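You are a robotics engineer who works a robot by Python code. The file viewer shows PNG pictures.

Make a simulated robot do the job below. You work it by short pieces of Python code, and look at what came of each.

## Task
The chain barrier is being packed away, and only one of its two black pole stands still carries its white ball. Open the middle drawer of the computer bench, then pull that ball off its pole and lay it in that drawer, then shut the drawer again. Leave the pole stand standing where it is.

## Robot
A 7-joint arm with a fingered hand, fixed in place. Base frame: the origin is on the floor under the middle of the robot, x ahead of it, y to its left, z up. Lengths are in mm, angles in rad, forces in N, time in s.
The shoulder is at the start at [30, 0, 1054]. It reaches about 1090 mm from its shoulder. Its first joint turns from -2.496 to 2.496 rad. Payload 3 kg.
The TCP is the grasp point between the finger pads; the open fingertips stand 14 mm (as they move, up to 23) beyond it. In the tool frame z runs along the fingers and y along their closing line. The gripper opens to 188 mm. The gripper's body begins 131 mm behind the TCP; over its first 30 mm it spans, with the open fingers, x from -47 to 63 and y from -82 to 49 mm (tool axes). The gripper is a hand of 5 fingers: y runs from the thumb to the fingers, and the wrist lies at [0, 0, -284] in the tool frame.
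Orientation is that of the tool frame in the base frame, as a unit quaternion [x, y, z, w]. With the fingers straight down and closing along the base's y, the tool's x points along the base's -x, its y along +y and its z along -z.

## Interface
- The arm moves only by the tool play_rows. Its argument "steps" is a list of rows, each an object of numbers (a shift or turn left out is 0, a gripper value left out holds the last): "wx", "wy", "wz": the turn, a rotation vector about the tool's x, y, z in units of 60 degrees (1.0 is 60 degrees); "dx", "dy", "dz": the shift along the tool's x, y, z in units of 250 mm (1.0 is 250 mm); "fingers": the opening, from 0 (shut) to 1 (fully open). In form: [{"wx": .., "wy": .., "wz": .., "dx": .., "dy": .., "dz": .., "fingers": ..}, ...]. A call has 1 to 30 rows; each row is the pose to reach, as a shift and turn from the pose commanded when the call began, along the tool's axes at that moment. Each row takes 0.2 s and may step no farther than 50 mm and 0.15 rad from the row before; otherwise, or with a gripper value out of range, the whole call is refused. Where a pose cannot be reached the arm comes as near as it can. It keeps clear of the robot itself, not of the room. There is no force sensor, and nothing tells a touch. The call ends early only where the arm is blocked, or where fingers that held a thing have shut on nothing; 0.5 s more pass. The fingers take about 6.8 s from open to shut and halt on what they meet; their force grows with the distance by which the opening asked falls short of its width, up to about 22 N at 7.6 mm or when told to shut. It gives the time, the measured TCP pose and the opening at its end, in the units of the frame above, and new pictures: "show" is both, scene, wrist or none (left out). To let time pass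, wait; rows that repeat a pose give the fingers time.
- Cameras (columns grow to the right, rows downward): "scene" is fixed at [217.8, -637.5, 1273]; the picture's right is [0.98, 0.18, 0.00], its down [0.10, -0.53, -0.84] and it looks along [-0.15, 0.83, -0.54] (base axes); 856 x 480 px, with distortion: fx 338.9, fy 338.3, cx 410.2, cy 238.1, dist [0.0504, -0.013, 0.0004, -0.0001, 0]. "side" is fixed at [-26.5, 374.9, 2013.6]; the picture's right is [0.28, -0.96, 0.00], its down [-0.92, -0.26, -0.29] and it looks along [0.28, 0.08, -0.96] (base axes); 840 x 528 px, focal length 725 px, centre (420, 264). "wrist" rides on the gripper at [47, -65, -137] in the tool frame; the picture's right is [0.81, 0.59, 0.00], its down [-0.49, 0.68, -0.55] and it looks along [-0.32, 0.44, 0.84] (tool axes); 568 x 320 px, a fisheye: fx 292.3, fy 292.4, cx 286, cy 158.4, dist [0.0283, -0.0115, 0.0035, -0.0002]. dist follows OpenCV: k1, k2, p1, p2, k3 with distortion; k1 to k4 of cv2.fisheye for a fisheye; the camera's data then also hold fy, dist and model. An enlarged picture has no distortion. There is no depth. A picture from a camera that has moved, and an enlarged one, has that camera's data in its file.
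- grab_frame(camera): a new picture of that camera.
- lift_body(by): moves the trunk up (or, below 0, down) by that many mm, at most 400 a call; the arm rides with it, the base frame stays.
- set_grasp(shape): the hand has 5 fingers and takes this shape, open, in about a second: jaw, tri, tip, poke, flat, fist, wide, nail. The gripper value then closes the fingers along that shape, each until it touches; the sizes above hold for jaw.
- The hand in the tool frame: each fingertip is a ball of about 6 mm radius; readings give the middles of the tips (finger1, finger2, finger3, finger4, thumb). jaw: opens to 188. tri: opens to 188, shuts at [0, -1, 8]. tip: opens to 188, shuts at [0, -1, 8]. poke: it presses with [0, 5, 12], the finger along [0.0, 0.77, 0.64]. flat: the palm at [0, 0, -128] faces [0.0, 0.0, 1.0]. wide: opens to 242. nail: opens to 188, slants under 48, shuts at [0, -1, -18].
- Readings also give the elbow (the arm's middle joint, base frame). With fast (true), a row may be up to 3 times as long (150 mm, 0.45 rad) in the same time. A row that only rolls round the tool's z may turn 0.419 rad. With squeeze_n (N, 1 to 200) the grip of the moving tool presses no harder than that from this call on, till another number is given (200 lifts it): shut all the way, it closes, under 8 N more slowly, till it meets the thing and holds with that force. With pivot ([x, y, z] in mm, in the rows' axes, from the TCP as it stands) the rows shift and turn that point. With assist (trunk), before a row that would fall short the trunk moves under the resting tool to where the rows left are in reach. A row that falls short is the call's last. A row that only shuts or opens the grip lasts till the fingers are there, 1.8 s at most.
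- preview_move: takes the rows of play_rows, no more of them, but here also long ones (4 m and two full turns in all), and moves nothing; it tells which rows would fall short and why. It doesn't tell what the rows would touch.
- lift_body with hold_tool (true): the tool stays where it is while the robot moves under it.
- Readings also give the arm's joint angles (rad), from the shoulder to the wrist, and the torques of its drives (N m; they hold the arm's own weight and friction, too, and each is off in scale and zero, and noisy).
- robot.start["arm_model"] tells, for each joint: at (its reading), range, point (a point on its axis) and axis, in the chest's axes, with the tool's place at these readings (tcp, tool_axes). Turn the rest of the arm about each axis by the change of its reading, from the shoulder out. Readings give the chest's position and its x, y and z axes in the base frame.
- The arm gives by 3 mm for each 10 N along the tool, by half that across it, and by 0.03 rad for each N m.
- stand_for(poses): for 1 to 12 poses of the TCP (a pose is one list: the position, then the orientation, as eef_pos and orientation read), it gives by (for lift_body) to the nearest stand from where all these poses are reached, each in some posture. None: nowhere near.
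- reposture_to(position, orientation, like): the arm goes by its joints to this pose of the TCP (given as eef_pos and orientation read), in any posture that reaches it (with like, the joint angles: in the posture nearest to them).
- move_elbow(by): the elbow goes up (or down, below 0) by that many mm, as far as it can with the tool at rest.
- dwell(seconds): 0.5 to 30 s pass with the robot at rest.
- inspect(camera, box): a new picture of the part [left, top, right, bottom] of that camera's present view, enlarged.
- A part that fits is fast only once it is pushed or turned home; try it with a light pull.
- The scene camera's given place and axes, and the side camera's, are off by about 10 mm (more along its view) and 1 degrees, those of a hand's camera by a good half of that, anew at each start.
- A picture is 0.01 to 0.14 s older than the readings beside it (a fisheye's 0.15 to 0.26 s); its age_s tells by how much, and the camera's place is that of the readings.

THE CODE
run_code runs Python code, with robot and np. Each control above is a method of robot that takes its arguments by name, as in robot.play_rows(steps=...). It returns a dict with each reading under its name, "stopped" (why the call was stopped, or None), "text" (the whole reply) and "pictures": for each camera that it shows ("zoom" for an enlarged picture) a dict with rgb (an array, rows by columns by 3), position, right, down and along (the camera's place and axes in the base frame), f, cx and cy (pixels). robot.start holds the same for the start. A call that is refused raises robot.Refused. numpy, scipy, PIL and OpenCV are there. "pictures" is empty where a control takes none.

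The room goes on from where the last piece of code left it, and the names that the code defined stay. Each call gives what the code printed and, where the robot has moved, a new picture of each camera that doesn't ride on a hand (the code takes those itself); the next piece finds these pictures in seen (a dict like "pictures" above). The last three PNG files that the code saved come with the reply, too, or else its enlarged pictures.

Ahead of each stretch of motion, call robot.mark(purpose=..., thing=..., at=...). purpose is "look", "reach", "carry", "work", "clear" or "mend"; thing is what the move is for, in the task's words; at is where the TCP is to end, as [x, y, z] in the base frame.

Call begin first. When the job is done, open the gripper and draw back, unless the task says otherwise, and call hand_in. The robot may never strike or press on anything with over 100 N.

Request:
begin()

```text
The code runs in /workdir/runs/start0.
time_s: 0.0
eef_pos: [616.3, 173.5, 1064.9]
orientation: [0.001, 1.0, 0.001, 0.0]
width: 187.8
shape: jaw
fingertips: [[94.4, -31.2, 7.8], [59.4, 80.1, 8.8], [-58.7, 81.0, 8.0], [-96.3, -31.2, 7.9], [0.5, -99.8, 7.3]]
joint angles: [-0.126, 0.428, -0.101, -0.052, 0.065, 0.686, -1.22]
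joint torques: [1.12, -17.05, -0.18, -3.62, -0.33, 0.25, -0.05]
elbow: [428.6, 104.7, 1354.6]
trunk travel left (down, up): [-162.0, 328.0]
chest position: [0.0, -0.3, 1138.3]
chest axes: [[1.0, 0.0004, 0.0], [-0.0004, 1.0, 0.0], [0.0, 0.0, 1.0]]
at 0 s; pictures: scene, side
```

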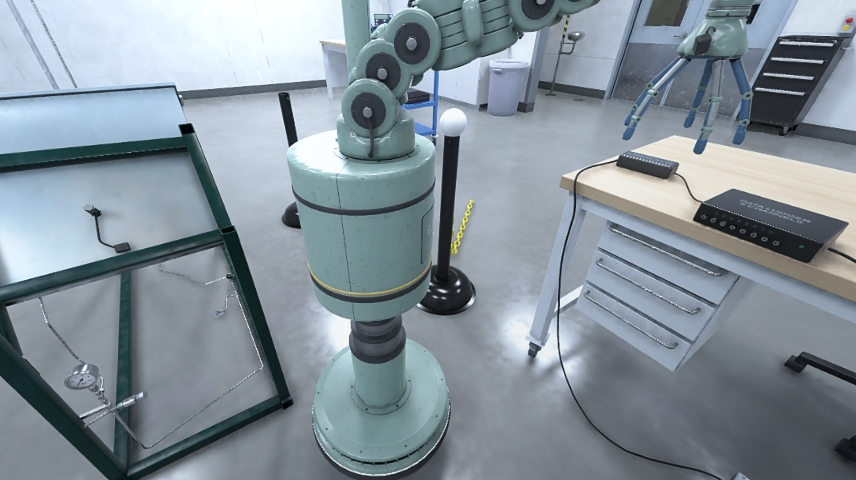

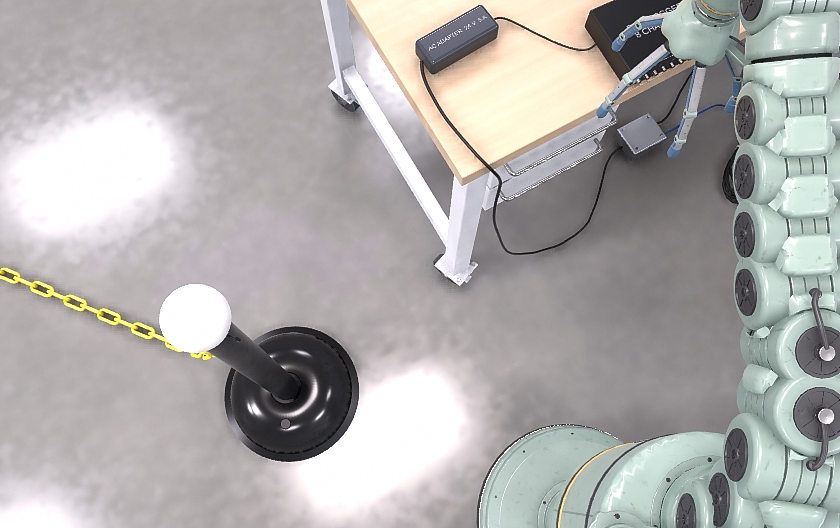

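```python
import numpy as np, json
from PIL import Image
s=robot.start
for k,v in s.items():
    if k!='pictures': print(k, v)
for k,p in s['pictures'].items():
    print(k,{a:(b if a!='rgb' else b.shape) for a,b in p.items()})
w=robot.grab_frame(camera='wrist')
p=w['pictures']['wrist']
print({a:(b if a!='rgb' else b.shape) for a,b in p.items()})
Image.fromarray(p['rgb']).resize((1136,640),Image.LANCZOS).save('w0.png')
z1=robot.inspect(camera='scene',box=[540,180,780,400])
Image.fromarray(z1['pictures']['zoom']['rgb']).save('z1.png')
z2=robot.inspect(camera='side',box=[440,70,680,290])
Image.fromarray(z2['pictures']['zoom']['rgb']).save('z2.png')
for z in (z1,z2):
    p=z['pictures']['zoom']
    print({a:(b if a!='rgb' else b.shape) for a,b in p.items()})
```

```text
stopped None
text time_s: 0.0
eef_pos: [616.3, 173.5, 1064.9]
orientation: [0.001, 1.0, 0.001, 0.0]
width: 187.8
shape: jaw
fingertips: [[94.4, -31.2, 7.8], [59.4, 80.1, 8.8], [-58.7, 81.0, 8.0], [-96.3, -31.2, 7.9], [0.5, -99.8, 7.3]]
joint angles: [-0.126, 0.428, -0.101, -0.052, 0.065, 0.686, -1.22]
joint torques: [1.12, -17.05, -0.18, -3.62, -0.33, 0.25, -0.05]
elbow: [428.6, 104.7, 1354.6]
trunk travel left (down, up): [-162.0, 328.0]
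chest position: [0.0, -0.3, 1138.3]
chest axes: [[1.0, 0.0004, 0.0], [-0.0004, 1.0, 0.0], [0.0, 0.0, 1.0]]
time_s 0.0
eef_pos [616.3, 173.5, 1064.9]
orientation [0.001, 1.0, 0.001, 0.0]
width 187.8
shape jaw
fingertips [[94.4, -31.2, 7.8], [59.4, 80.1, 8.8], [-58.7, 81.0, 8.0], [-96.3, -31.2, 7.9], [0.5, -99.8, 7.3]]
joint angles [-0.126, 0.428, -0.101, -0.052, 0.065, 0.686, -1.22]
joint torques [1.12, -17.05, -0.18, -3.62, -0.33, 0.25, -0.05]
elbow [428.6, 104.7, 1354.6]
trunk travel left (down, up) [-162.0, 328.0]
chest position [0.0, -0.3, 1138.3]
chest axes [[1.0, 0.0004, 0.0], [-0.0004, 1.0, 0.0], [0.0, 0.0, 1.0]]
arm_model {'at': [-0.12566, 0.4283, -0.10158, -0.05236, 0.06458, 0.68661, -1.21981], 'range': [[-2.46091, 2.46091], [-0.41888, 0.64577], [-0.62832, 0.62832], [-0.29671, 0.64577], [-2.86234, 2.86234], [-0.68068, 0.68068], [-3.00197, 3.00197]], 'point': [[30.0, 0.0, -85.0], [100.4, 8.9, 94.8], [214.7, 29.5, 129.0], [428.2, 105.6, 213.9], [478.4, 124.0, 242.4], [617.0, 174.8, 210.1], [617.0, 174.8, 150.1]], 'axis': [[0.0, 0.0, -1.0], [-0.3759, 2.9764, 0.0], [0.56, 0.0707, -1.9187], [-1.2595, 3.7897, -0.2279], [0.8288, 0.3037, 0.4699], [-1.0323, 2.8168, 0.0002], [0.0002, 0.0001, -1.0]], 'slides': [False, False, False, False, False, False, False], 'tcp': [617.1, 174.8, -73.8], 'tool_axes': [[-1.0, -0.0003, -0.0002], [-0.0003, 1.0, 0.0001], [0.0002, 0.0001, -1.0]]}
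scene {'position': array([ 217.8, -637.5, 1273. ]), 'right': array([0.9838, 0.1791, 0.    ]), 'down': array([ 0.0973, -0.5347, -0.8394]), 'along': array([-0.1503,  0.8259, -0.5435]), 'f': 338.9, 'cx': 410.2, 'cy': 238.1, 'fy': 338.3, 'dist': array([ 0.0504, -0.013 ,  0.0004, -0.0001,  0.    ]), 'model': 'radial', 'age_s': 0.075, 'rgb': (480, 856, 3)}
wrist {'position': array([ 568.9,  111.2, 1201.1]), 'right': array([-0.8107,  0.5854, -0.    ]), 'down': array([0.4908, 0.6794, 0.5455]), 'along': array([ 0.3194,  0.4422, -0.8381]), 'f': 292.3, 'cx': 286.0, 'cy': 158.4, 'fy': 292.4, 'dist': array([ 0.0283, -0.0115,  0.0035, -0.0002]), 'model': 'fisheye', 'age_s': 0.19, 'rgb': (320, 568, 3)}
side {'position': array([ -26.5,  374.9, 2013.6]), 'right': array([ 0.2765, -0.961 ,  0.    ]), 'down': array([-0.9201, -0.2647, -0.2888]), 'along': array([ 0.2775,  0.0798, -0.9574]), 'f': 725.3, 'cx': 420.0, 'cy': 264.0, 'age_s': 0.087, 'rgb': (528, 840, 3)}
{'position': array([ 568.9,  111.2, 1201.1]), 'right': array([-0.8107,  0.5854, -0.    ]), 'down': array([0.4908, 0.6794, 0.5455]), 'along': array([ 0.3194,  0.4422, -0.8381]), 'f': 292.3, 'cx': 286.0, 'cy': 158.4, 'fy': 292.4, 'dist': array([ 0.0283, -0.0115,  0.0035, -0.0002]), 'model': 'fisheye', 'age_s': 0.19, 'rgb': (320, 568, 3)}
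{'position': array([ 217.8, -637.5, 1273. ]), 'right': array([0.9838, 0.1791, 0.    ]), 'down': array([ 0.0973, -0.5347, -0.8394]), 'along': array([-0.1503,  0.8259, -0.5435]), 'f': 747.6, 'cx': -89.6, 'cy': 127.3, 'age_s': 0.075, 'rgb': (479, 856, 3)}
{'position': array([ -26.5,  374.9, 2013.6]), 'right': array([ 0.2765, -0.961 ,  0.    ]), 'down': array([-0.9201, -0.2647, -0.2888]), 'along': array([ 0.2775,  0.0798, -0.9574]), 'f': 1740.8, 'cx': 84.0, 'cy': 465.6, 'age_s': 0.087, 'rgb': (528, 840, 3)}
at 0 s; pictures: w0.png, z1.png, z2.png
```

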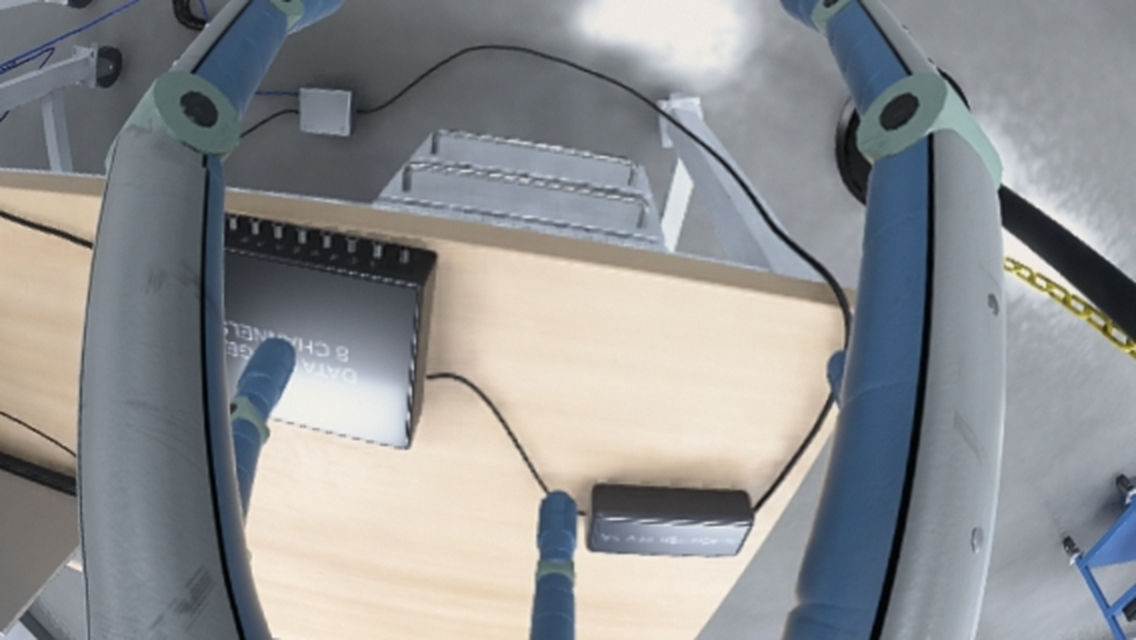

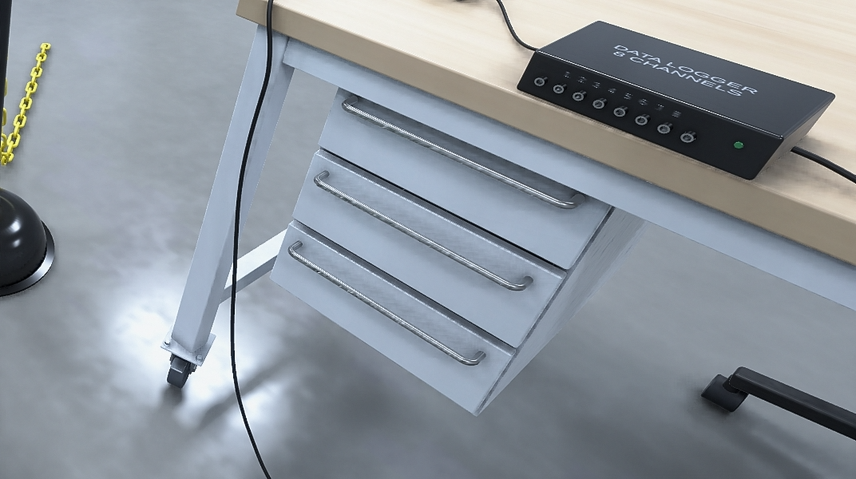

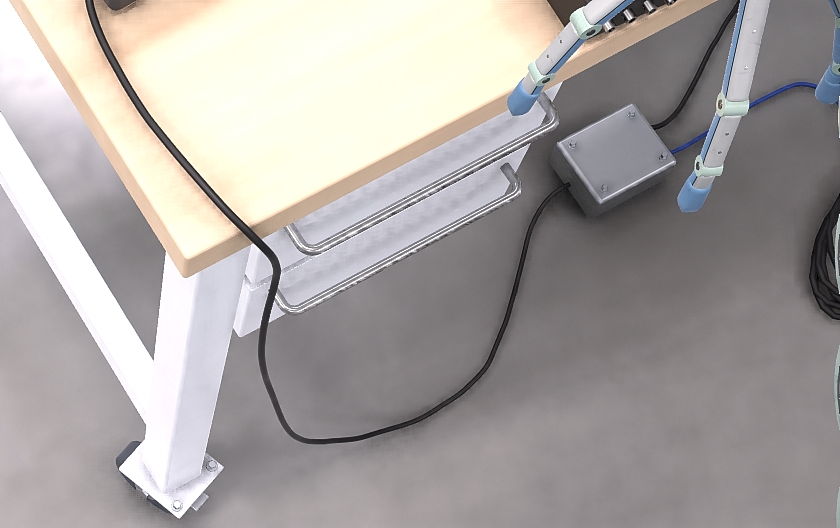

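```python
import cv2
from scipy.spatial.transform import Rotation as Rot
np.set_printoptions(precision=3,suppress=True,linewidth=160)
def ray(p,u,v):
    fx=p['f'];fy=p.get('fy',fx)
    K=np.array([[fx,0,p['cx']],[0,fy,p['cy']],[0,0,1.]])
    m=p.get('model')
    pt=np.array([[[u,v]]],float)
    if m=='fisheye': x,y=cv2.fisheye.undistortPoints(pt,K,np.array(p['dist'],float))[0,0]
    elif m=='radial': x,y=cv2.undistortPoints(pt,K,np.array(p['dist'],float))[0,0]
    else: x,y=(u-p['cx'])/fx,(v-p['cy'])/fy
    d=x*np.array(p['right'])+y*np.array(p['down'])+np.array(p['along'])
    return np.array(p['position'],float),d/np.linalg.norm(d)
def proj(p,X):
    X=np.atleast_2d(np.array(X,float))
    fx=p['f'];fy=p.get('fy',fx)
    K=np.array([[fx,0,p['cx']],[0,fy,p['cy']],[0,0,1.]])
    R=np.array([p['right'],p['down'],p['along']])
    c=(X-p['position'])@R.T
    m=p.get('model')
    if m=='fisheye': return cv2.fisheye.projectPoints(c[None],np.zeros(3),np.zeros(3),K,np.array(p['dist'],float))[0][0]
    if m=='radial': return cv2.projectPoints(c,np.zeros(3),np.zeros(3),K,np.array(p['dist'],float))[0][:,0]
    return np.c_[c[:,0]/c[:,2]*fx+p['cx'],c[:,1]/c[:,2]*fy+p['cy']]
def tri(*rays):
    A=np.zeros((3,3));b=np.zeros(3)
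    for o,d in rays:
        M=np.eye(3)-np.outer(d,d);A+=M;b+=M@o
    X=np.linalg.solve(A,b)
    return X,[float(np.linalg.norm(np.cross(X-o,d))) for o,d in rays]
def atz(r,z):
    o,d=r;return o+d*(z-o[2])/d[2]
def zoom(cam,box,name):
    p=robot.inspect(camera=cam,box=box)['pictures']['zoom']
    Image.fromarray(p['rgb']).save(name)
    return p
W0=w['pictures']['wrist'];S0=s['pictures']['scene'];D0=s['pictures']['side']
Z1=z1['pictures']['zoom'];Z2=z2['pictures']['zoom']
Z3=zoom('scene',[560,210,740,360],'z3.png')
Z4=zoom('wrist',[170,40,370,150],'z4.png')
Z5=zoom('side',[470,100,630,220],'z5.png')
print({a:(b if a!='rgb' else b.shape) for a,b in Z4.items()})
```

```text
{'position': array([ 568.9,  111.2, 1201.1]), 'right': array([-0.811,  0.585, -0.   ]), 'down': array([0.491, 0.679, 0.545]), 'along': array([ 0.319,  0.442, -0.838]), 'f': 754.5, 'cx': 332.8, 'cy': 464.5, 'age_s': 0.19, 'rgb': (568, 568, 3)}
at 0 s; pictures: z3.png, z4.png, z5.png
```

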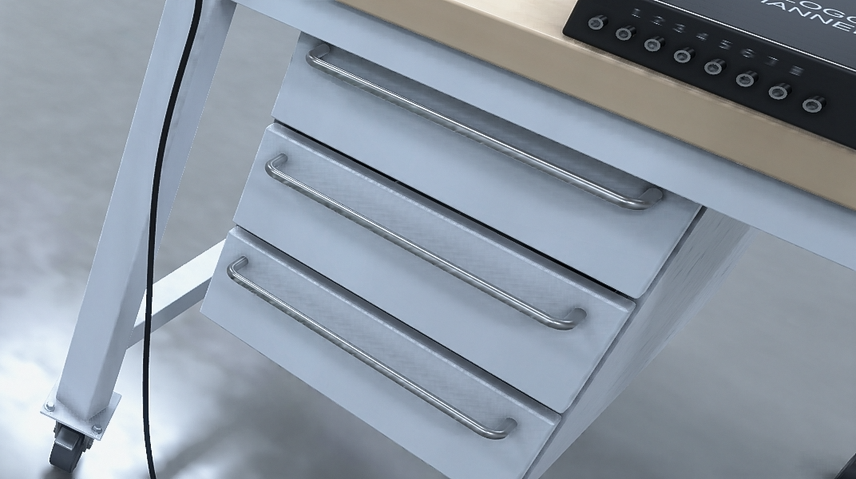

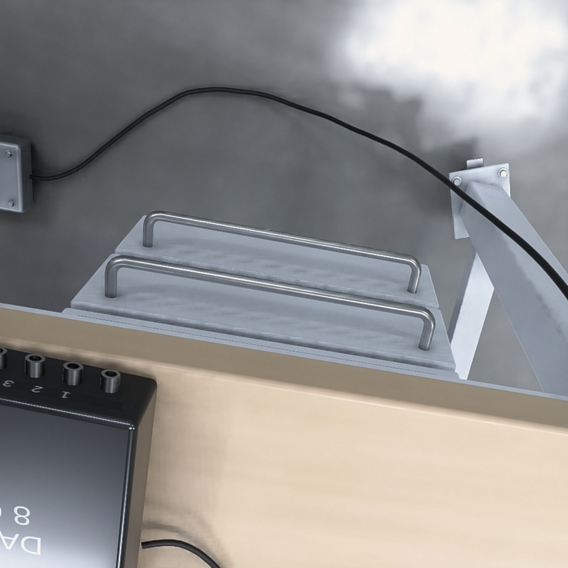

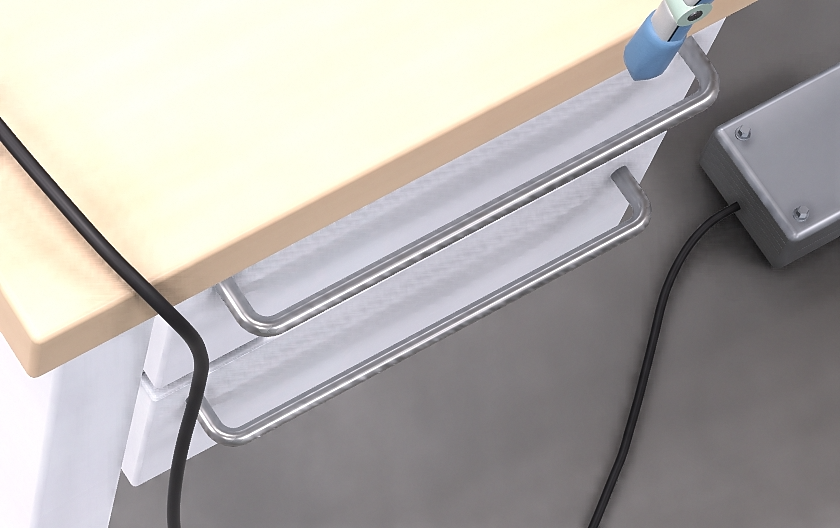

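```python
Z6=zoom('scene',[400,95,510,175],'z6.png')
Z7=zoom('side',[140,260,380,470],'z7.png')
Z8=zoom('scene',[380,95,520,325],'z8.png')
```

```text
at 0 s; pictures: z6.png, z7.png, z8.png
```

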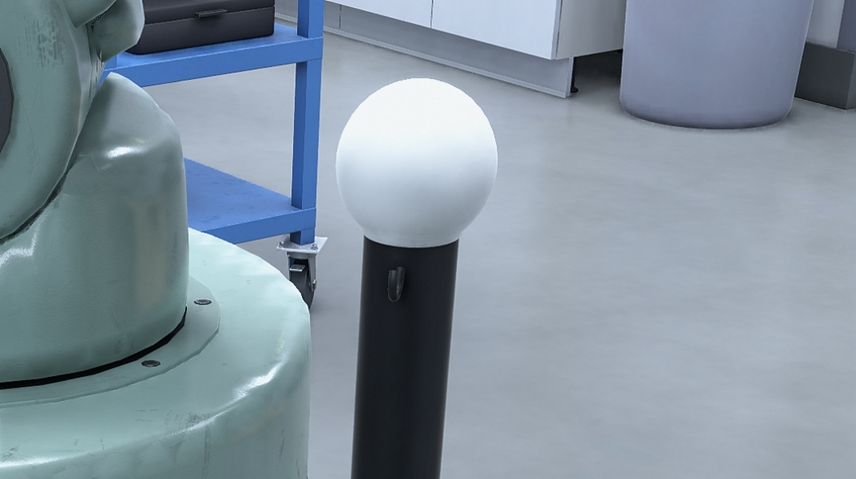

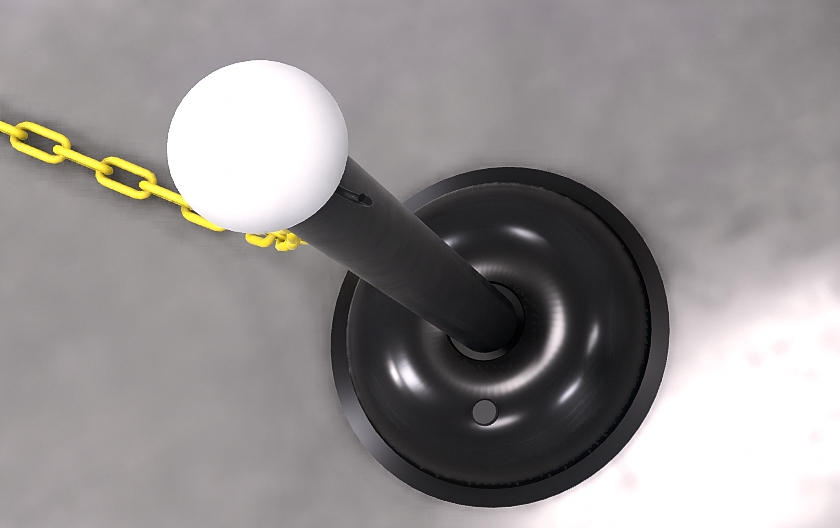

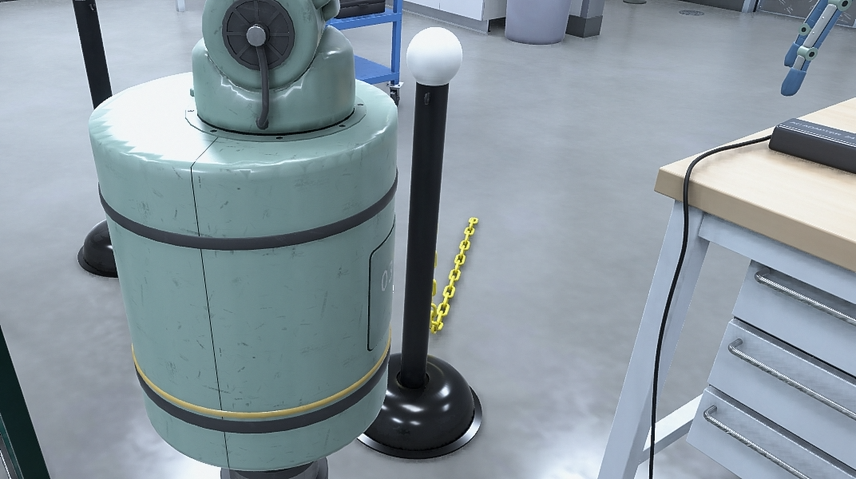

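```python
pts={
'midL base':[(Z3,281,160),(Z4,424,347)],
'midR base':[(Z3,578,316),(Z4,111,294),(Z5,686,48)],
'lowL base':[(Z3,242,262),(Z4,411,291),(Z5,196,402)],
'lowR base':[(Z3,508,425),(Z4,148,245),(Z5,620,174)],
'midL corner':[(Z3,269,170),(Z4,428,317),(Z5,263,326)],
'midR corner':[(Z3,564,325),(Z4,114,262),(Z5,707,94)],
'lowL corner':[(Z3,231,273),(Z4,415,263),(Z5,230,437)],
'lowR corner':[(Z3,495,434),(Z4,151,216),(Z5,641,217)],
'table corner':[(Z8,660,168),(Z5,38,343)],
'ball':[(Z6,417,160),(Z7,258,146)],
'lowdrawer BL':[(Z3,201,311),(Z4,428,265),(Z5,135,486)],
}
P={}
for k,l in pts.items():
    X,e=tri(*[ray(*a) for a in l]);P[k]=X
    print(k,X,np.round(e,1))
    if len(l)==3:
        for i,j in((0,1),(0,2),(1,2)):
            X,e=tri(ray(*l[i]),ray(*l[j]));print('    ',i,j,X,np.round(e,1))
B=P['ball']
for p,a,b in((Z6,(336,160),(498,160)),(Z7,(258,60),(258,233))):
    r1=ray(p,*a);r2=ray(p,*b)
    print(np.arccos(r1[1]@r2[1])*np.linalg.norm(B-p['position']))
print(atz(ray(Z7,500,337),5),atz(ray(Z7,331,337),5),atz(ray(Z7,669,337),5))
Z9=zoom('scene',[600,0,790,165],'z9.png')
Z10=zoom('side',[580,0,780,170],'z10.png')
Z11=zoom('wrist',[400,30,568,200],'z11.png')
```

```text
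midL base [668.489 375.861 595.766] [5.1 5.1]
midR base [855.041 185.645 585.532] [12.7  0.2 12.6]
     0 1 [858.34  182.948 591.947] [6.2 6.2]
     0 2 [855.021 185.503 585.582] [12.7 12.7]
     1 2 [864.201 187.051 555.191] [5. 5.]
lowL base [662.77  378.799 448.084] [12.   3.6 14. ]
     0 1 [668.433 377.62  454.104] [5.1 5.1]
     0 2 [661.115 376.278 449.056] [12.9 12.9]
     1 2 [660.805 382.162 432.566] [7.6 7.6]
lowR base [854.635 187.252 443.739] [11.9  1.  11.2]
     0 1 [857.76  185.175 449.752] [6.2 6.2]
     0 2 [854.902 186.756 443.856] [11.5 11.5]
     1 2 [860.936 188.385 416.125] [4. 4.]
midL corner [646.566 356.211 590.642] [11.1  2.5 11.8]
     0 1 [650.952 353.938 596.831] [5.1 5.1]
     0 2 [645.997 354.496 590.683] [11.4 11.4]
     1 2 [644.04  359.129 579.392] [5.9 5.9]
midR corner [833.586 168.728 586.882] [14.9  1.5 14.4]
     0 1 [835.941 163.922 596.276] [7.3 7.3]
     0 2 [834.564 169.82  586.311] [14.6 14.6]
     1 2 [848.87  169.404 540.653] [4. 4.]
lowL corner [645.412 356.077 450.132] [12.1  2.7 12. ]
     0 1 [649.97  353.977 456.698] [6.1 6.1]
     0 2 [645.341 354.317 450.093] [11.9 11.9]
     1 2 [642.418 358.907 437.411] [5.6 5.6]
lowR corner [832.37  169.384 447.062] [14.4  1.9 12.9]
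     0 1 [834.392 164.91  456.814] [7.5 7.5]
     0 2 [834.021 170.303 446.106] [13.6 13.6]
     1 2 [842.785 169.927 405.725] [2.6 2.6]
table corner [495.522 442.202 848.517] [12.2 12.2]
ball [123.994 776.776 918.205] [12.4 12.4]
lowdrawer BL [645.087 398.644 352.585] [14.2  3.1 13.5]
     0 1 [650.074 395.434 361.086] [7.3 7.3]
     0 2 [645.466 396.926 352.169] [13.8 13.8]
     1 2 [641.154 402.051 338.382] [6.1 6.1]
107.85612479698747
106.00540458520088
[100.297 777.326   5.   ] [ 49.298 954.577   5.   ] [151.295 600.076   5.   ]
at 0 s; pictures: z9.png, z10.png, z11.png
```

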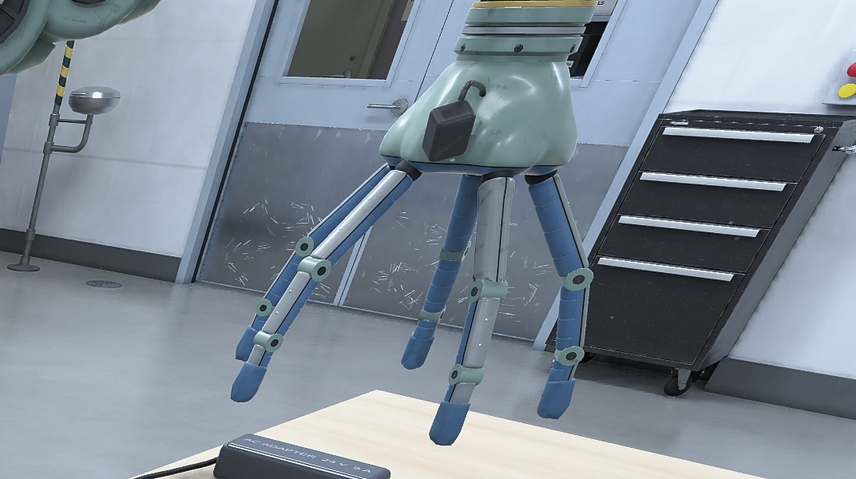

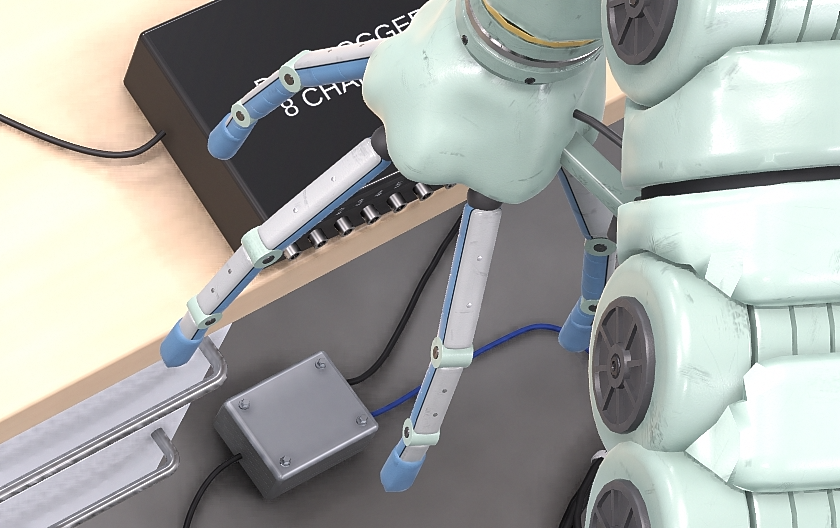

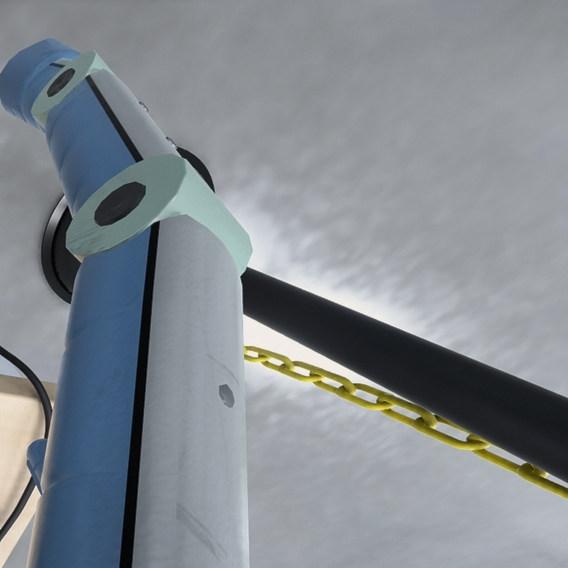

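```python
def Rq(q): return Rot.from_quat(q).as_matrix()
tips0=np.array(s['eef_pos'])+np.array(s['fingertips'])@Rq(s['orientation']).T
print(tips0)
print(proj(Z9,tips0));print(proj(Z10,tips0));print(proj(W0,tips0)*2)
Z12=zoom('scene',[280,300,480,480],'z12.png')
Z13=zoom('side',[440,370,760,528],'z13.png')
Z14=zoom('scene',[590,125,856,275],'z14.png')
```

```text
[[ 521.838  142.505 1057.038]
 [ 557.06   253.736 1056.26 ]
 [ 675.162  254.398 1057.062]
 [ 712.537  142.123 1056.937]
 [ 615.6     73.716 1057.4  ]]
[[229.477 398.281]
 [231.044 360.223]
 [394.131 366.274]
 [530.438 413.694]
 [422.404 437.52 ]]
[[417.395 462.028]
 [198.013 338.632]
 [246.484 129.449]
 [487.209 120.939]
 [596.041 325.21 ]]
[[805.751 -16.132]
 [851.361 352.898]
 [565.973 501.113]
 [278.694 355.185]
 [324.976 -17.622]]
at 0 s; pictures: z12.png, z13.png, z14.png
```

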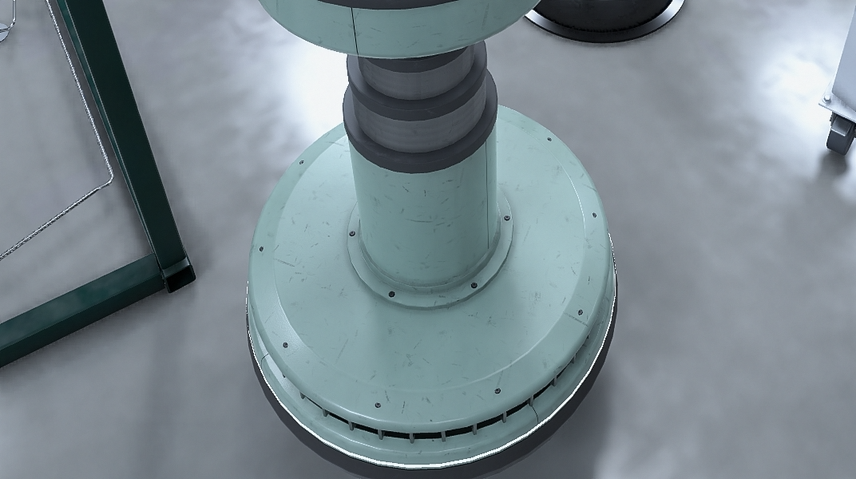

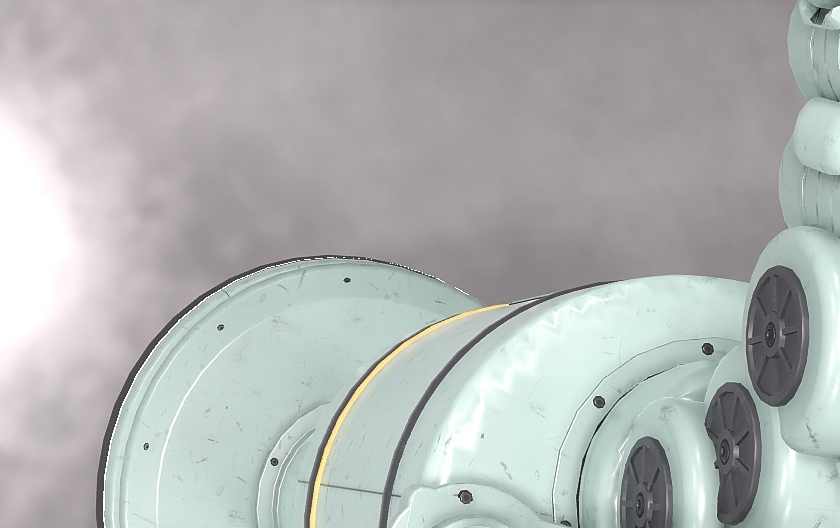

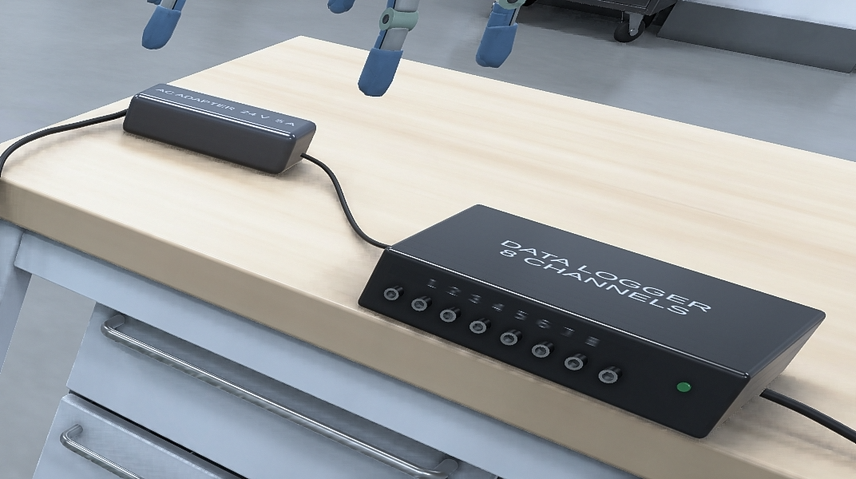

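```python
Z15=zoom('side',[400,0,700,190],'z15.png')
Z16=zoom('wrist',[100,90,250,240],'z16.png')
Z17=zoom('wrist',[280,130,440,290],'z17.png')
```

```text
at 0 s; pictures: z15.png, z16.png, z17.png
```

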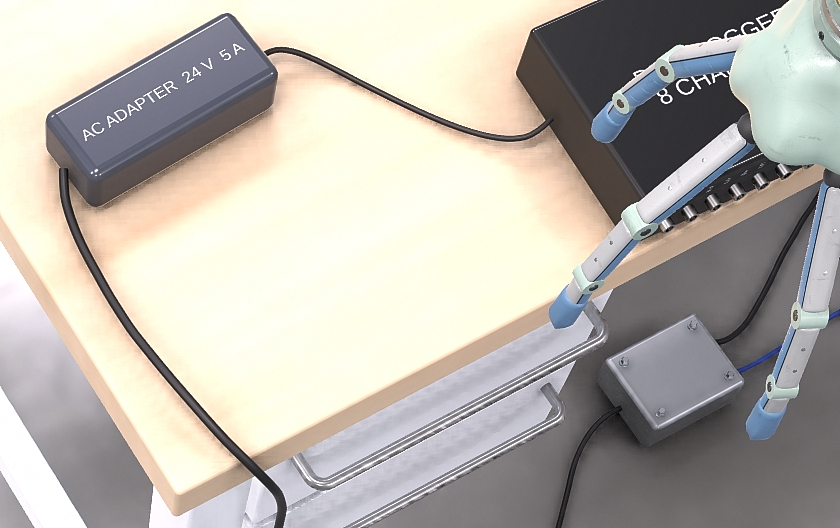

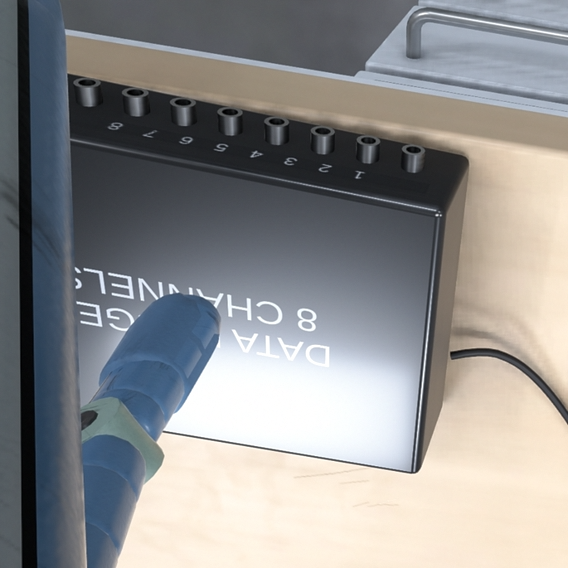

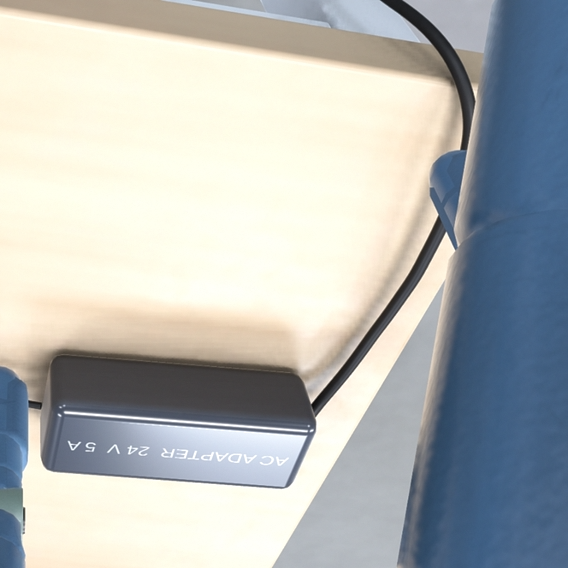

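```python
from scipy.optimize import least_squares
for p in (S0,Z1,Z3,Z6,Z8,Z9,Z12,Z14): p['cam']='scene'
for p in (D0,Z2,Z5,Z7,Z10,Z13,Z15): p['cam']='side'
for p in (W0,Z4,Z11,Z16,Z17): p['cam']='wrist'
def corr(p,c):
    R=np.array([p['right'],p['down'],p['along']]).T
    R2=R@Rot.from_rotvec(c[3:]).as_matrix()
    q=dict(p);q['position']=np.array(p['position'])+R@c[:3];q['right'],q['down'],q['along']=R2.T
    return q
L=dict(pts)
L['bnc1']=[(Z14,391,294),(Z16,414,150),(Z10,293,255)]
L['bnc2']=[(Z14,419,304),(Z16,368,141),(Z10,321,244)]
L['bnc5']=[(Z14,509,339),(Z16,230,114),(Z10,399,207)]
L['logger back top']=[(Z14,478,205),(Z16,416,471),(Z10,141,35)]
L['logger cable']=[(Z16,452,355),(Z10,164,134)]
L['adapter A']=[(Z14,159,92),(Z17,283,461),(Z15,88,133)]
L['adapter A2']=[(Z14,291,124),(Z17,74,446),(Z15,238,49)]
known=[(Z9,241,392,0),(Z9,412,360,2),(Z9,549,408,3),(Z9,443,434,4),(Z10,397,478,0),(Z10,175,354,1),(Z10,221,147,2),(Z10,573,339,4),(W0,278.5,255,2),(W0,137,178,3)]
scr=[(549,139),(594,215),(580,312),(497,391),(377,405),(285,345),(261,248),(301,162)]
for u in scr:
    X=atz(ray(Z12,*u),130);print(X,np.hypot(*X[:2]),np.degrees(np.arctan2(X[1],X[0])))
scr2=[(347,280),(220,327),(146,446)]
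for u in scr2:
    X=atz(ray(Z13,*u),130);print(X,np.hypot(*X[:2]),np.degrees(np.arctan2(X[1],X[0])))
```

```text
[112.651 275.345 130.   ] 297.4982869161824 67.74921110372445
[192.462 159.479 130.   ] 249.95018853892975 39.646128193212576
[189.268  19.165 130.   ] 190.23534932095558 5.782002651393224
[104.207 -92.821 130.   ] 139.55230340455887 -41.69263507919052
[ -30.06  -133.008  130.   ] 136.3625420925145 -102.7348183824752
[-161.459  -86.663  130.   ] 183.2470963762348 -151.77534993498804
[-242.071   29.836  130.   ] 243.9028279823304 172.97345837200476
[-239.226  169.572  130.   ] 293.23004779154763 144.6695870328703
[194.907  37.282 130.   ] 198.44065225745862 10.828710176696724
[118.263 144.681 130.   ] 186.8651308656538 50.73727059457092
[ -6.655 185.959 130.   ] 186.07837751249468 92.0496838659512
at 0 s; pictures: none, as the robot has not moved
```

```python
names=list(L)
cams=['scene','side','wrist']
def res(x,verbose=False):
    C={c:x[6*i:6*i+6] for i,c in enumerate(cams)}
    rr,rz,ra=x[18:21]
    X={n:x[21+3*i:24+3*i] for i,n in enumerate(names)}
    r=[]
    for c in cams:
        k=0.6 if c=='wrist' else 1
        r+=list(C[c][:3]/(k*np.array([7,7,12])))+list(C[c][3:]/(k*0.012))
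    def e(p,u,v,Y,sig):
        q=corr(p,C[p['cam']]);o,d=ray(q,u,v)
        return list(np.cross(Y-o,d)/sig)
    for n in names:
        for p,u,v in L[n]: r+=e(p,u,v,X[n],1.2)
    for p,u,v,i in known: r+=e(p,u,v,tips0[i],1.5)
    ring=lambda k:np.array([rr*np.cos(ra+k*np.pi/5),rr*np.sin(ra+k*np.pi/5),rz])
    for k,u in enumerate(scr): r+=e(Z12,*u,ring(1-k),1.5)
    for k,u in enumerate(scr2): r+=e(Z13,*u,ring(k),1.5)
    for a in('mid','low'):
        zs=[X[a+b][2] for b in('L base','R base','L corner','R corner')]
        r+=list((np.array(zs)-np.mean(zs))/1.5)
    for b in('L base','R base','L corner','R corner'): r+=list((X['mid'+b]-X['low'+b])[:2]/1.5)
    r+=e(Z7,500,337,np.r_[X['ball'][:2],8],4)
    r=np.array(r)
    if verbose:
        print(C,rr,rz,np.degrees(ra))
        for n in names: print(n,X[n])
        print(np.abs(r).max(),np.sqrt((r**2).mean()))
        return C,X
    return r
x0=np.r_[np.zeros(18),200,250,0.3,np.concatenate([tri(*[ray(*a) for a in L[n]])[0] for n in names])]
sol=least_squares(res,x0,x_scale=np.r_[np.tile([1,1,1,.001,.001,.001],3),1,1,.01,np.ones(3*len(names))],loss='soft_l1')
C,X=res(sol.x,True)
```

```text
{'scene': array([ 0.864,  0.816,  4.733, -0.002, -0.007, -0.002]), 'side': array([ 1.326, -1.602, -2.867,  0.007,  0.005,  0.008]), 'wrist': array([ 2.264, -0.998, -0.153,  0.007, -0.005, -0.014])} 197.88709038427947 271.7312569655833 17.054367544901023
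midL base [661.182 370.512 594.941]
midR base [850.411 179.633 594.719]
lowL base [660.746 370.086 455.417]
lowR base [850.234 180.054 455.222]
midL corner [644.427 348.331 595.845]
midR corner [829.619 162.919 595.36 ]
lowL corner [644.022 347.905 456.219]
lowR corner [829.269 162.942 456.125]
table corner [495.248 436.849 849.982]
ball [125.222 774.723 914.635]
lowdrawer BL [643.596 389.193 360.34 ]
bnc1 [749.746 178.452 871.754]
bnc2 [761.148 164.52  872.537]
bnc5 [798.163 125.02  871.369]
logger back top [852.632 294.591 897.879]
logger cable [811.645 266.057 868.645]
adapter A [702.795 554.1   891.952]
adapter A2 [791.733 476.225 892.742]
1.9924508846561584 0.4325605477927153
at 0 s; pictures: none, as the robot has not moved
```

```python
def cr(p,u,v): return ray(corr(p,C[p['cam']]),u,v)
def cp(p,Xs): return proj(corr(p,C[p['cam']]),Xs)
a=(X['midR base']-X['midL base'])+(X['lowR base']-X['lowL base']);a[2]=0;a/=np.linalg.norm(a)
n=np.array([a[1],-a[0],0]);O=(X['midR base']+X['midL base'])/2;O[2]=0
print(a,n,O)
F=np.array([a,n,[0,0,1.]])
def toF(P): return (np.array(P)-O)@F.T
def frF(p): return O+np.array(p,float)@F
def onplane(r,p0,nn):
    o,d=r;return o+d*((p0-o)@nn)/(d@nn)
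for k in names: print(k,toF(X[k]))
for nm,u in dict(midTL=(272,125),midBL=(234,222),midTR=(633,302),midBR=(560,412),topBL=(273,118),topBR=(637,296),lowBL=(201,311),topHL=(322,49),topHR=(652,194)).items():
    print(nm,toF(onplane(cr(Z3,*u),O,n)))
# bar
for p,u in((Z4,(270,285)),(Z5,(480,218)),(Z3,(410,247))):
    print('bar',toF(atz(cr(p,*u),595)))
for p,u in((Z4,(270,279)),(Z4,(270,291))): print('bar edge',toF(atz(cr(p,*u),595)))
for p,u in((Z5,(400,155)),(Z4,(300,381)),(Z14,(250,281))): print('table edge',toF(atz(cr(p,*u),850)))
print('robot',toF([0,0,0]),'ball',toF(X['ball']))
# cable: match side polyline to scene polyline
side=[(Z2,u) for u in [(262,247),(276,268),(268,305),(262,350),(270,395),(290,430),(320,441),(380,432),(440,405),(485,368),(510,310),(530,230)]]
sc=[(Z1,u) for u in [(271,5),(268,70),(255,120),(242,170),(236,240),(232,320),(236,380),(250,435),(268,478)]]+[(S0,u) for u in [(590,425),(620,449),(660,461),(700,470),(722,478)]]
rs=[cr(p,*u) for p,u in sc]
dense=[(rs[i][0],(rs[i][1]*(1-t)+rs[i+1][1]*t)/np.linalg.norm(rs[i][1]*(1-t)+rs[i+1][1]*t)) for i in range(len(rs)-1) for t in np.linspace(0,1,40)]
for p,u in side:
    r0=cr(p,*u);best=min((tri(r0,r) for r in dense),key=lambda z:z[1][0]);print('cable',toF(best[0]),round(best[1][0],1))
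```

```text
[ 0.705 -0.709  0.   ] [-0.709 -0.705  0.   ] [755.796 275.072   0.   ]
midL base [-134.39    -0.195  594.941]
midR base [134.39    0.195 594.719]
lowL base [-134.395    0.414  455.417]
lowR base [133.966   0.024 455.222]
midL corner [-130.474   27.326  595.845]
midR corner [131.583  26.724 595.36 ]
lowL corner [-130.457   27.913  456.219]
lowR corner [131.32   26.956 456.125]
table corner [-298.426   70.704  849.982]
ball [-798.919   94.885  914.635]
lowdrawer BL [-160.036   -0.896  360.34 ]
bnc1 [ 64.252  72.414 871.754]
bnc2 [ 82.171  74.151 872.537]
bnc5 [136.28   75.752 871.369]
logger back top [ 54.434 -82.433 897.879]
logger cable [ 45.77  -33.248 868.645]
adapter A [-235.241 -159.146  891.952]
adapter A2 [-117.309 -167.309  892.742]
midTL [-154.593    0.     626.645]
midBL [-157.601    0.     496.02 ]
midTR [160.019  -0.    630.541]
midBR [159.076  -0.    496.205]
topBL [-155.991    0.     634.545]
topBR [160.075   0.    637.292]
lowBL [-158.772    0.     361.772]
topHL [-134.999   -0.     726.95 ]
topHR [133.926  -0.    726.328]
bar [  4.161  30.393 595.   ]
bar [ -5.836  29.387 595.   ]
bar [  8.771  29.302 595.   ]
bar edge [  4.809  35.457 595.   ]
bar edge [  3.507  25.285 595.   ]
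table edge [-129.236   71.471  850.   ]
table edge [-26.761  74.617 850.   ]
table edge [-18.053  88.103 850.   ]
robot [-337.816  729.913    0.   ] ball [-798.919   94.885  914.635]
cable [-238.842   81.1    825.077] 0.1
cable [-225.1     87.279  783.623] 0.1
cable [-219.654   83.895  695.473] 0.1
cable [-215.076   86.617  593.064] 0.1
cable [-184.827   83.736  426.382] 0.1
cable [-139.461   84.659  254.555] 0.0
cable [-119.013  111.573  257.959] 0.0
cable [14.29  89.231 32.243] 0.1
cable [-143.824  225.614  695.552] 0.0
cable [-139.796  239.594  808.501] 0.0
cable [243.255  30.951  18.069] 0.6
cable [326.2   -47.969  16.239] 0.1
at 0 s; pictures: none, as the robot has not moved
```

```python
print('cab bottom edge',toF(onplane(cr(Z1,476,415),frF([160,0,0]),a)),toF(onplane(cr(Z1,645,222),frF([160,0,0]),a)))
print('table back corner',toF(atz(cr(Z14,300,36),850)))
up=np.array([0,0,1.])
def Rh(th,yaw=0):
    th=np.radians(th)
    z=-n*np.cos(th)-up*np.sin(th);y=-n*np.sin(th)+up*np.cos(th)
    return Rot.from_rotvec(up*np.radians(yaw)).as_matrix()@np.array([np.cross(y,z),y,z]).T
def pose(p,R): return [float(v) for v in p]+[float(v) for v in Rot.from_matrix(R).as_quat()]
for th in (0,10,20,30,40,50):
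    for ds in ((0,),(0,80),(0,80,200),(0,80,200,290)):
        r=robot.stand_for(poses=[pose(frF([0,27+d,595]),Rh(th)) for d in ds])
        print(th,ds,r['text'].replace('\n',' | '))
```

```text
cab bottom edge [160.   -35.67 328.3 ] [ 160.    -484.465  477.784]
table back corner [-300.773 -645.51   850.   ]
0 (0,) by: None
0 (0, 80) by: None
0 (0, 80, 200) by: None
0 (0, 80, 200, 290) by: None
10 (0,) by: None
10 (0, 80) by: None
10 (0, 80, 200) by: None
10 (0, 80, 200, 290) by: None
20 (0,) by: None
20 (0, 80) by: None
20 (0, 80, 200) by: None
20 (0, 80, 200, 290) by: None
30 (0,) by: -100.0
30 (0, 80) by: -100.0
30 (0, 80, 200) by: -100.0
30 (0, 80, 200, 290) by: -100.0
40 (0,) by: -100.0
40 (0, 80) by: -100.0
40 (0, 80, 200) by: -100.0
40 (0, 80, 200, 290) by: -100.0
50 (0,) by: -100.0
50 (0, 80) by: -100.0
50 (0, 80, 200) by: -100.0
50 (0, 80, 200, 290) by: -100.0
at 0 s; pictures: scene, side
```

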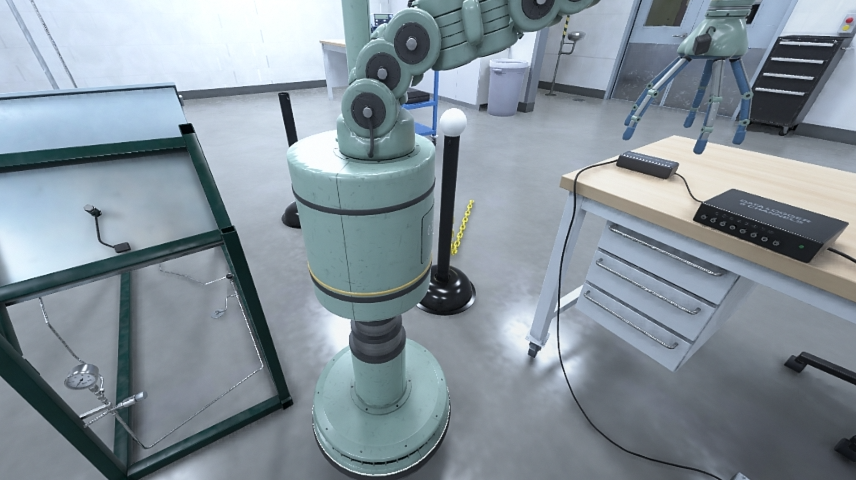

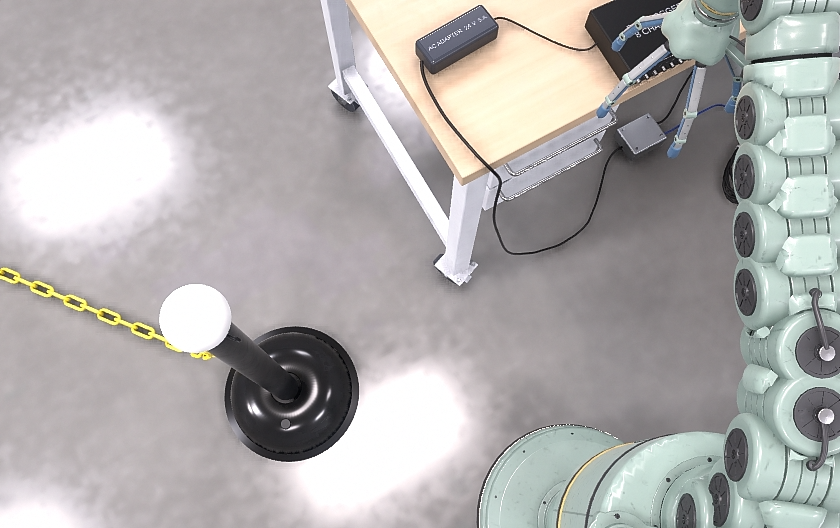

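```python
Z18=zoom('scene',[255,80,315,120],'z18.png')
Z19=zoom('scene',[425,100,485,150],'z19.png');Z19['cam']='scene'
Z20=zoom('side',[150,275,270,365],'z20.png');Z20['cam']='side'
```

```text
at 0 s; pictures: z18.png, z19.png, z20.png
```

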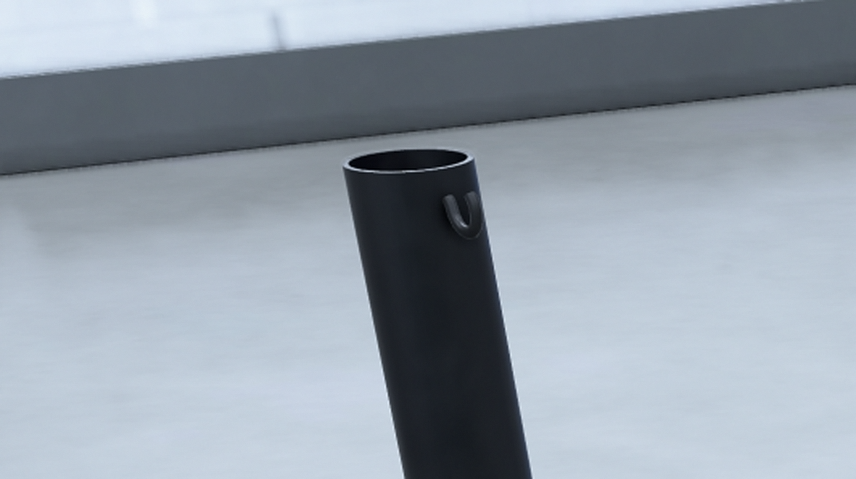

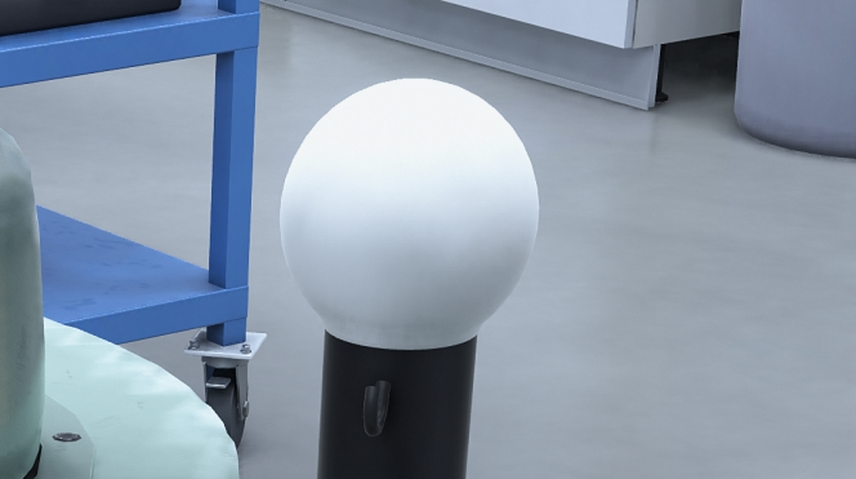

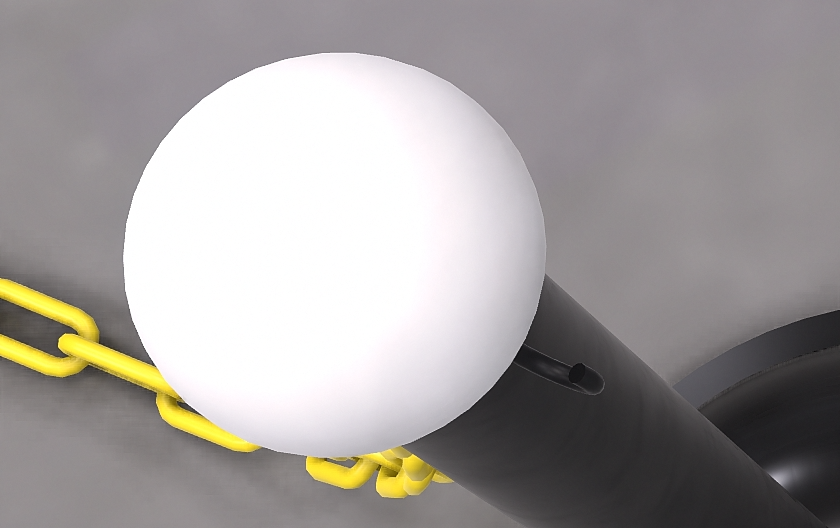

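```python
from scipy.spatial.transform import Slerp
from scipy.interpolate import CubicSpline
class St: pass
st=St();st.p=np.array(s['eef_pos'],float);st.R=Rq(s['orientation']);st.f=1.0;st.last=s
def mkrows(path,p0=None,R0=None):
    p0=st.p if p0 is None else p0;R0=st.R if R0 is None else R0
    rows=[]
    for p,R,f in path:
        d=R0.T@(p-p0)/250;wv=Rot.from_matrix(R0.T@R).as_rotvec()/(np.pi/3)
        r=dict(dx=float(d[0]),dy=float(d[1]),dz=float(d[2]),wx=float(wv[0]),wy=float(wv[1]),wz=float(wv[2]))
        if f is not None: r['fingers']=float(np.clip(f,0,1))
        rows.append(r)
    return rows
def ease(N,k=0.5):
    t=np.arange(1,N+1)/N
    return (1-k)*t+k*(0.5-0.5*np.cos(np.pi*t))
def bez(P,t):
    P=[np.array(p,float) for p in P]
    while len(P)>1: P=[P[i]*(1-t)+P[i+1]*t for i in range(len(P)-1)]
    return P[0]
def curve(ctrl,R1,N,f=None,p0=None,R0=None,k=0.5):
    p0=st.p if p0 is None else p0;R0=st.R if R0 is None else R0
    sl=Slerp([0,1],Rot.from_matrix([R0,R1]))
    return [(bez([p0]+list(ctrl),t),sl(min(t,1)).as_matrix(),f) for t in ease(N,k)]
def stepmax(path):
    ps=[st.p]+[p for p,_,_ in path];Rs=[st.R]+[R for _,R,_ in path]
    return max(np.linalg.norm(ps[i+1]-ps[i]) for i in range(len(path))),max(Rot.from_matrix(Rs[i].T@Rs[i+1]).magnitude() for i in range(len(path)))
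def report(r):
    st.last=r
    print(r['text'])
    pm=np.array(r['eef_pos']);Rm=Rq(r['orientation'])
    print('stopped:',r['stopped'],'F:',toF(pm),'err',pm-st.p,Rot.from_matrix(st.R.T@Rm).as_rotvec())
def play(path,**kw):
    r=robot.play_rows(steps=mkrows(path),**kw)
    st.p,st.R=path[-1][0].copy(),path[-1][1].copy()
    report(r);return r
def preview(path):
    r=robot.preview_move(steps=mkrows(path));print(r['text']);return r
path=curve([frF([0,260,900]),frF([0,230,700]),frF([0,110,640])],Rh(30),22)
print(stepmax(path));pv=preview(path)
for th in (24,27):
    print(th,robot.stand_for(poses=[pose(frF([0,27+d,595]),Rh(th)) for d in (0,100,200,300)])['text'])
B=X['ball']
def Rb(th,az,roll=0):
    th=np.radians(th);h=np.array([np.cos(np.radians(az)),np.sin(np.radians(az)),0])
    z=h*np.cos(th)-up*np.sin(th);y=h*np.sin(th)+up*np.cos(th)
    return np.array([np.cross(y,z),y,z]).T@Rot.from_rotvec([0,0,np.radians(roll)]).as_matrix()
for th in (0,20,40,55,70,90):
    print('ball',th,robot.stand_for(poses=[pose(B+up*d,Rb(th,83)) for d in (0,100)])['text'])
```

```text
(np.float64(28.380066494761515), 0.07495882715875969)
would fall short: row 22 (row 22: joint 2 at its end (1 is at the shoulder); short by 7.0 mm and 0.017 rad; the last pose is in reach with the trunk moved by -50.0 mm; with assist the robot looks for a place from which the rows are in reach)
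fingertips at the last pose, as now bent (base frame): [[605.0, 259.0, 609.0], [670.0, 274.0, 706.0], [754.0, 190.0, 706.0], [740.0, 125.0, 609.0], [648.0, 168.0, 549.0]]
24 by: None
27 by: None
ball 0 by: 0.0
ball 20 by: 100.0
ball 40 by: 0.0
ball 55 by: 0.0
ball 70 by: None
ball 90 by: None
at 0 s; pictures: scene, side
```

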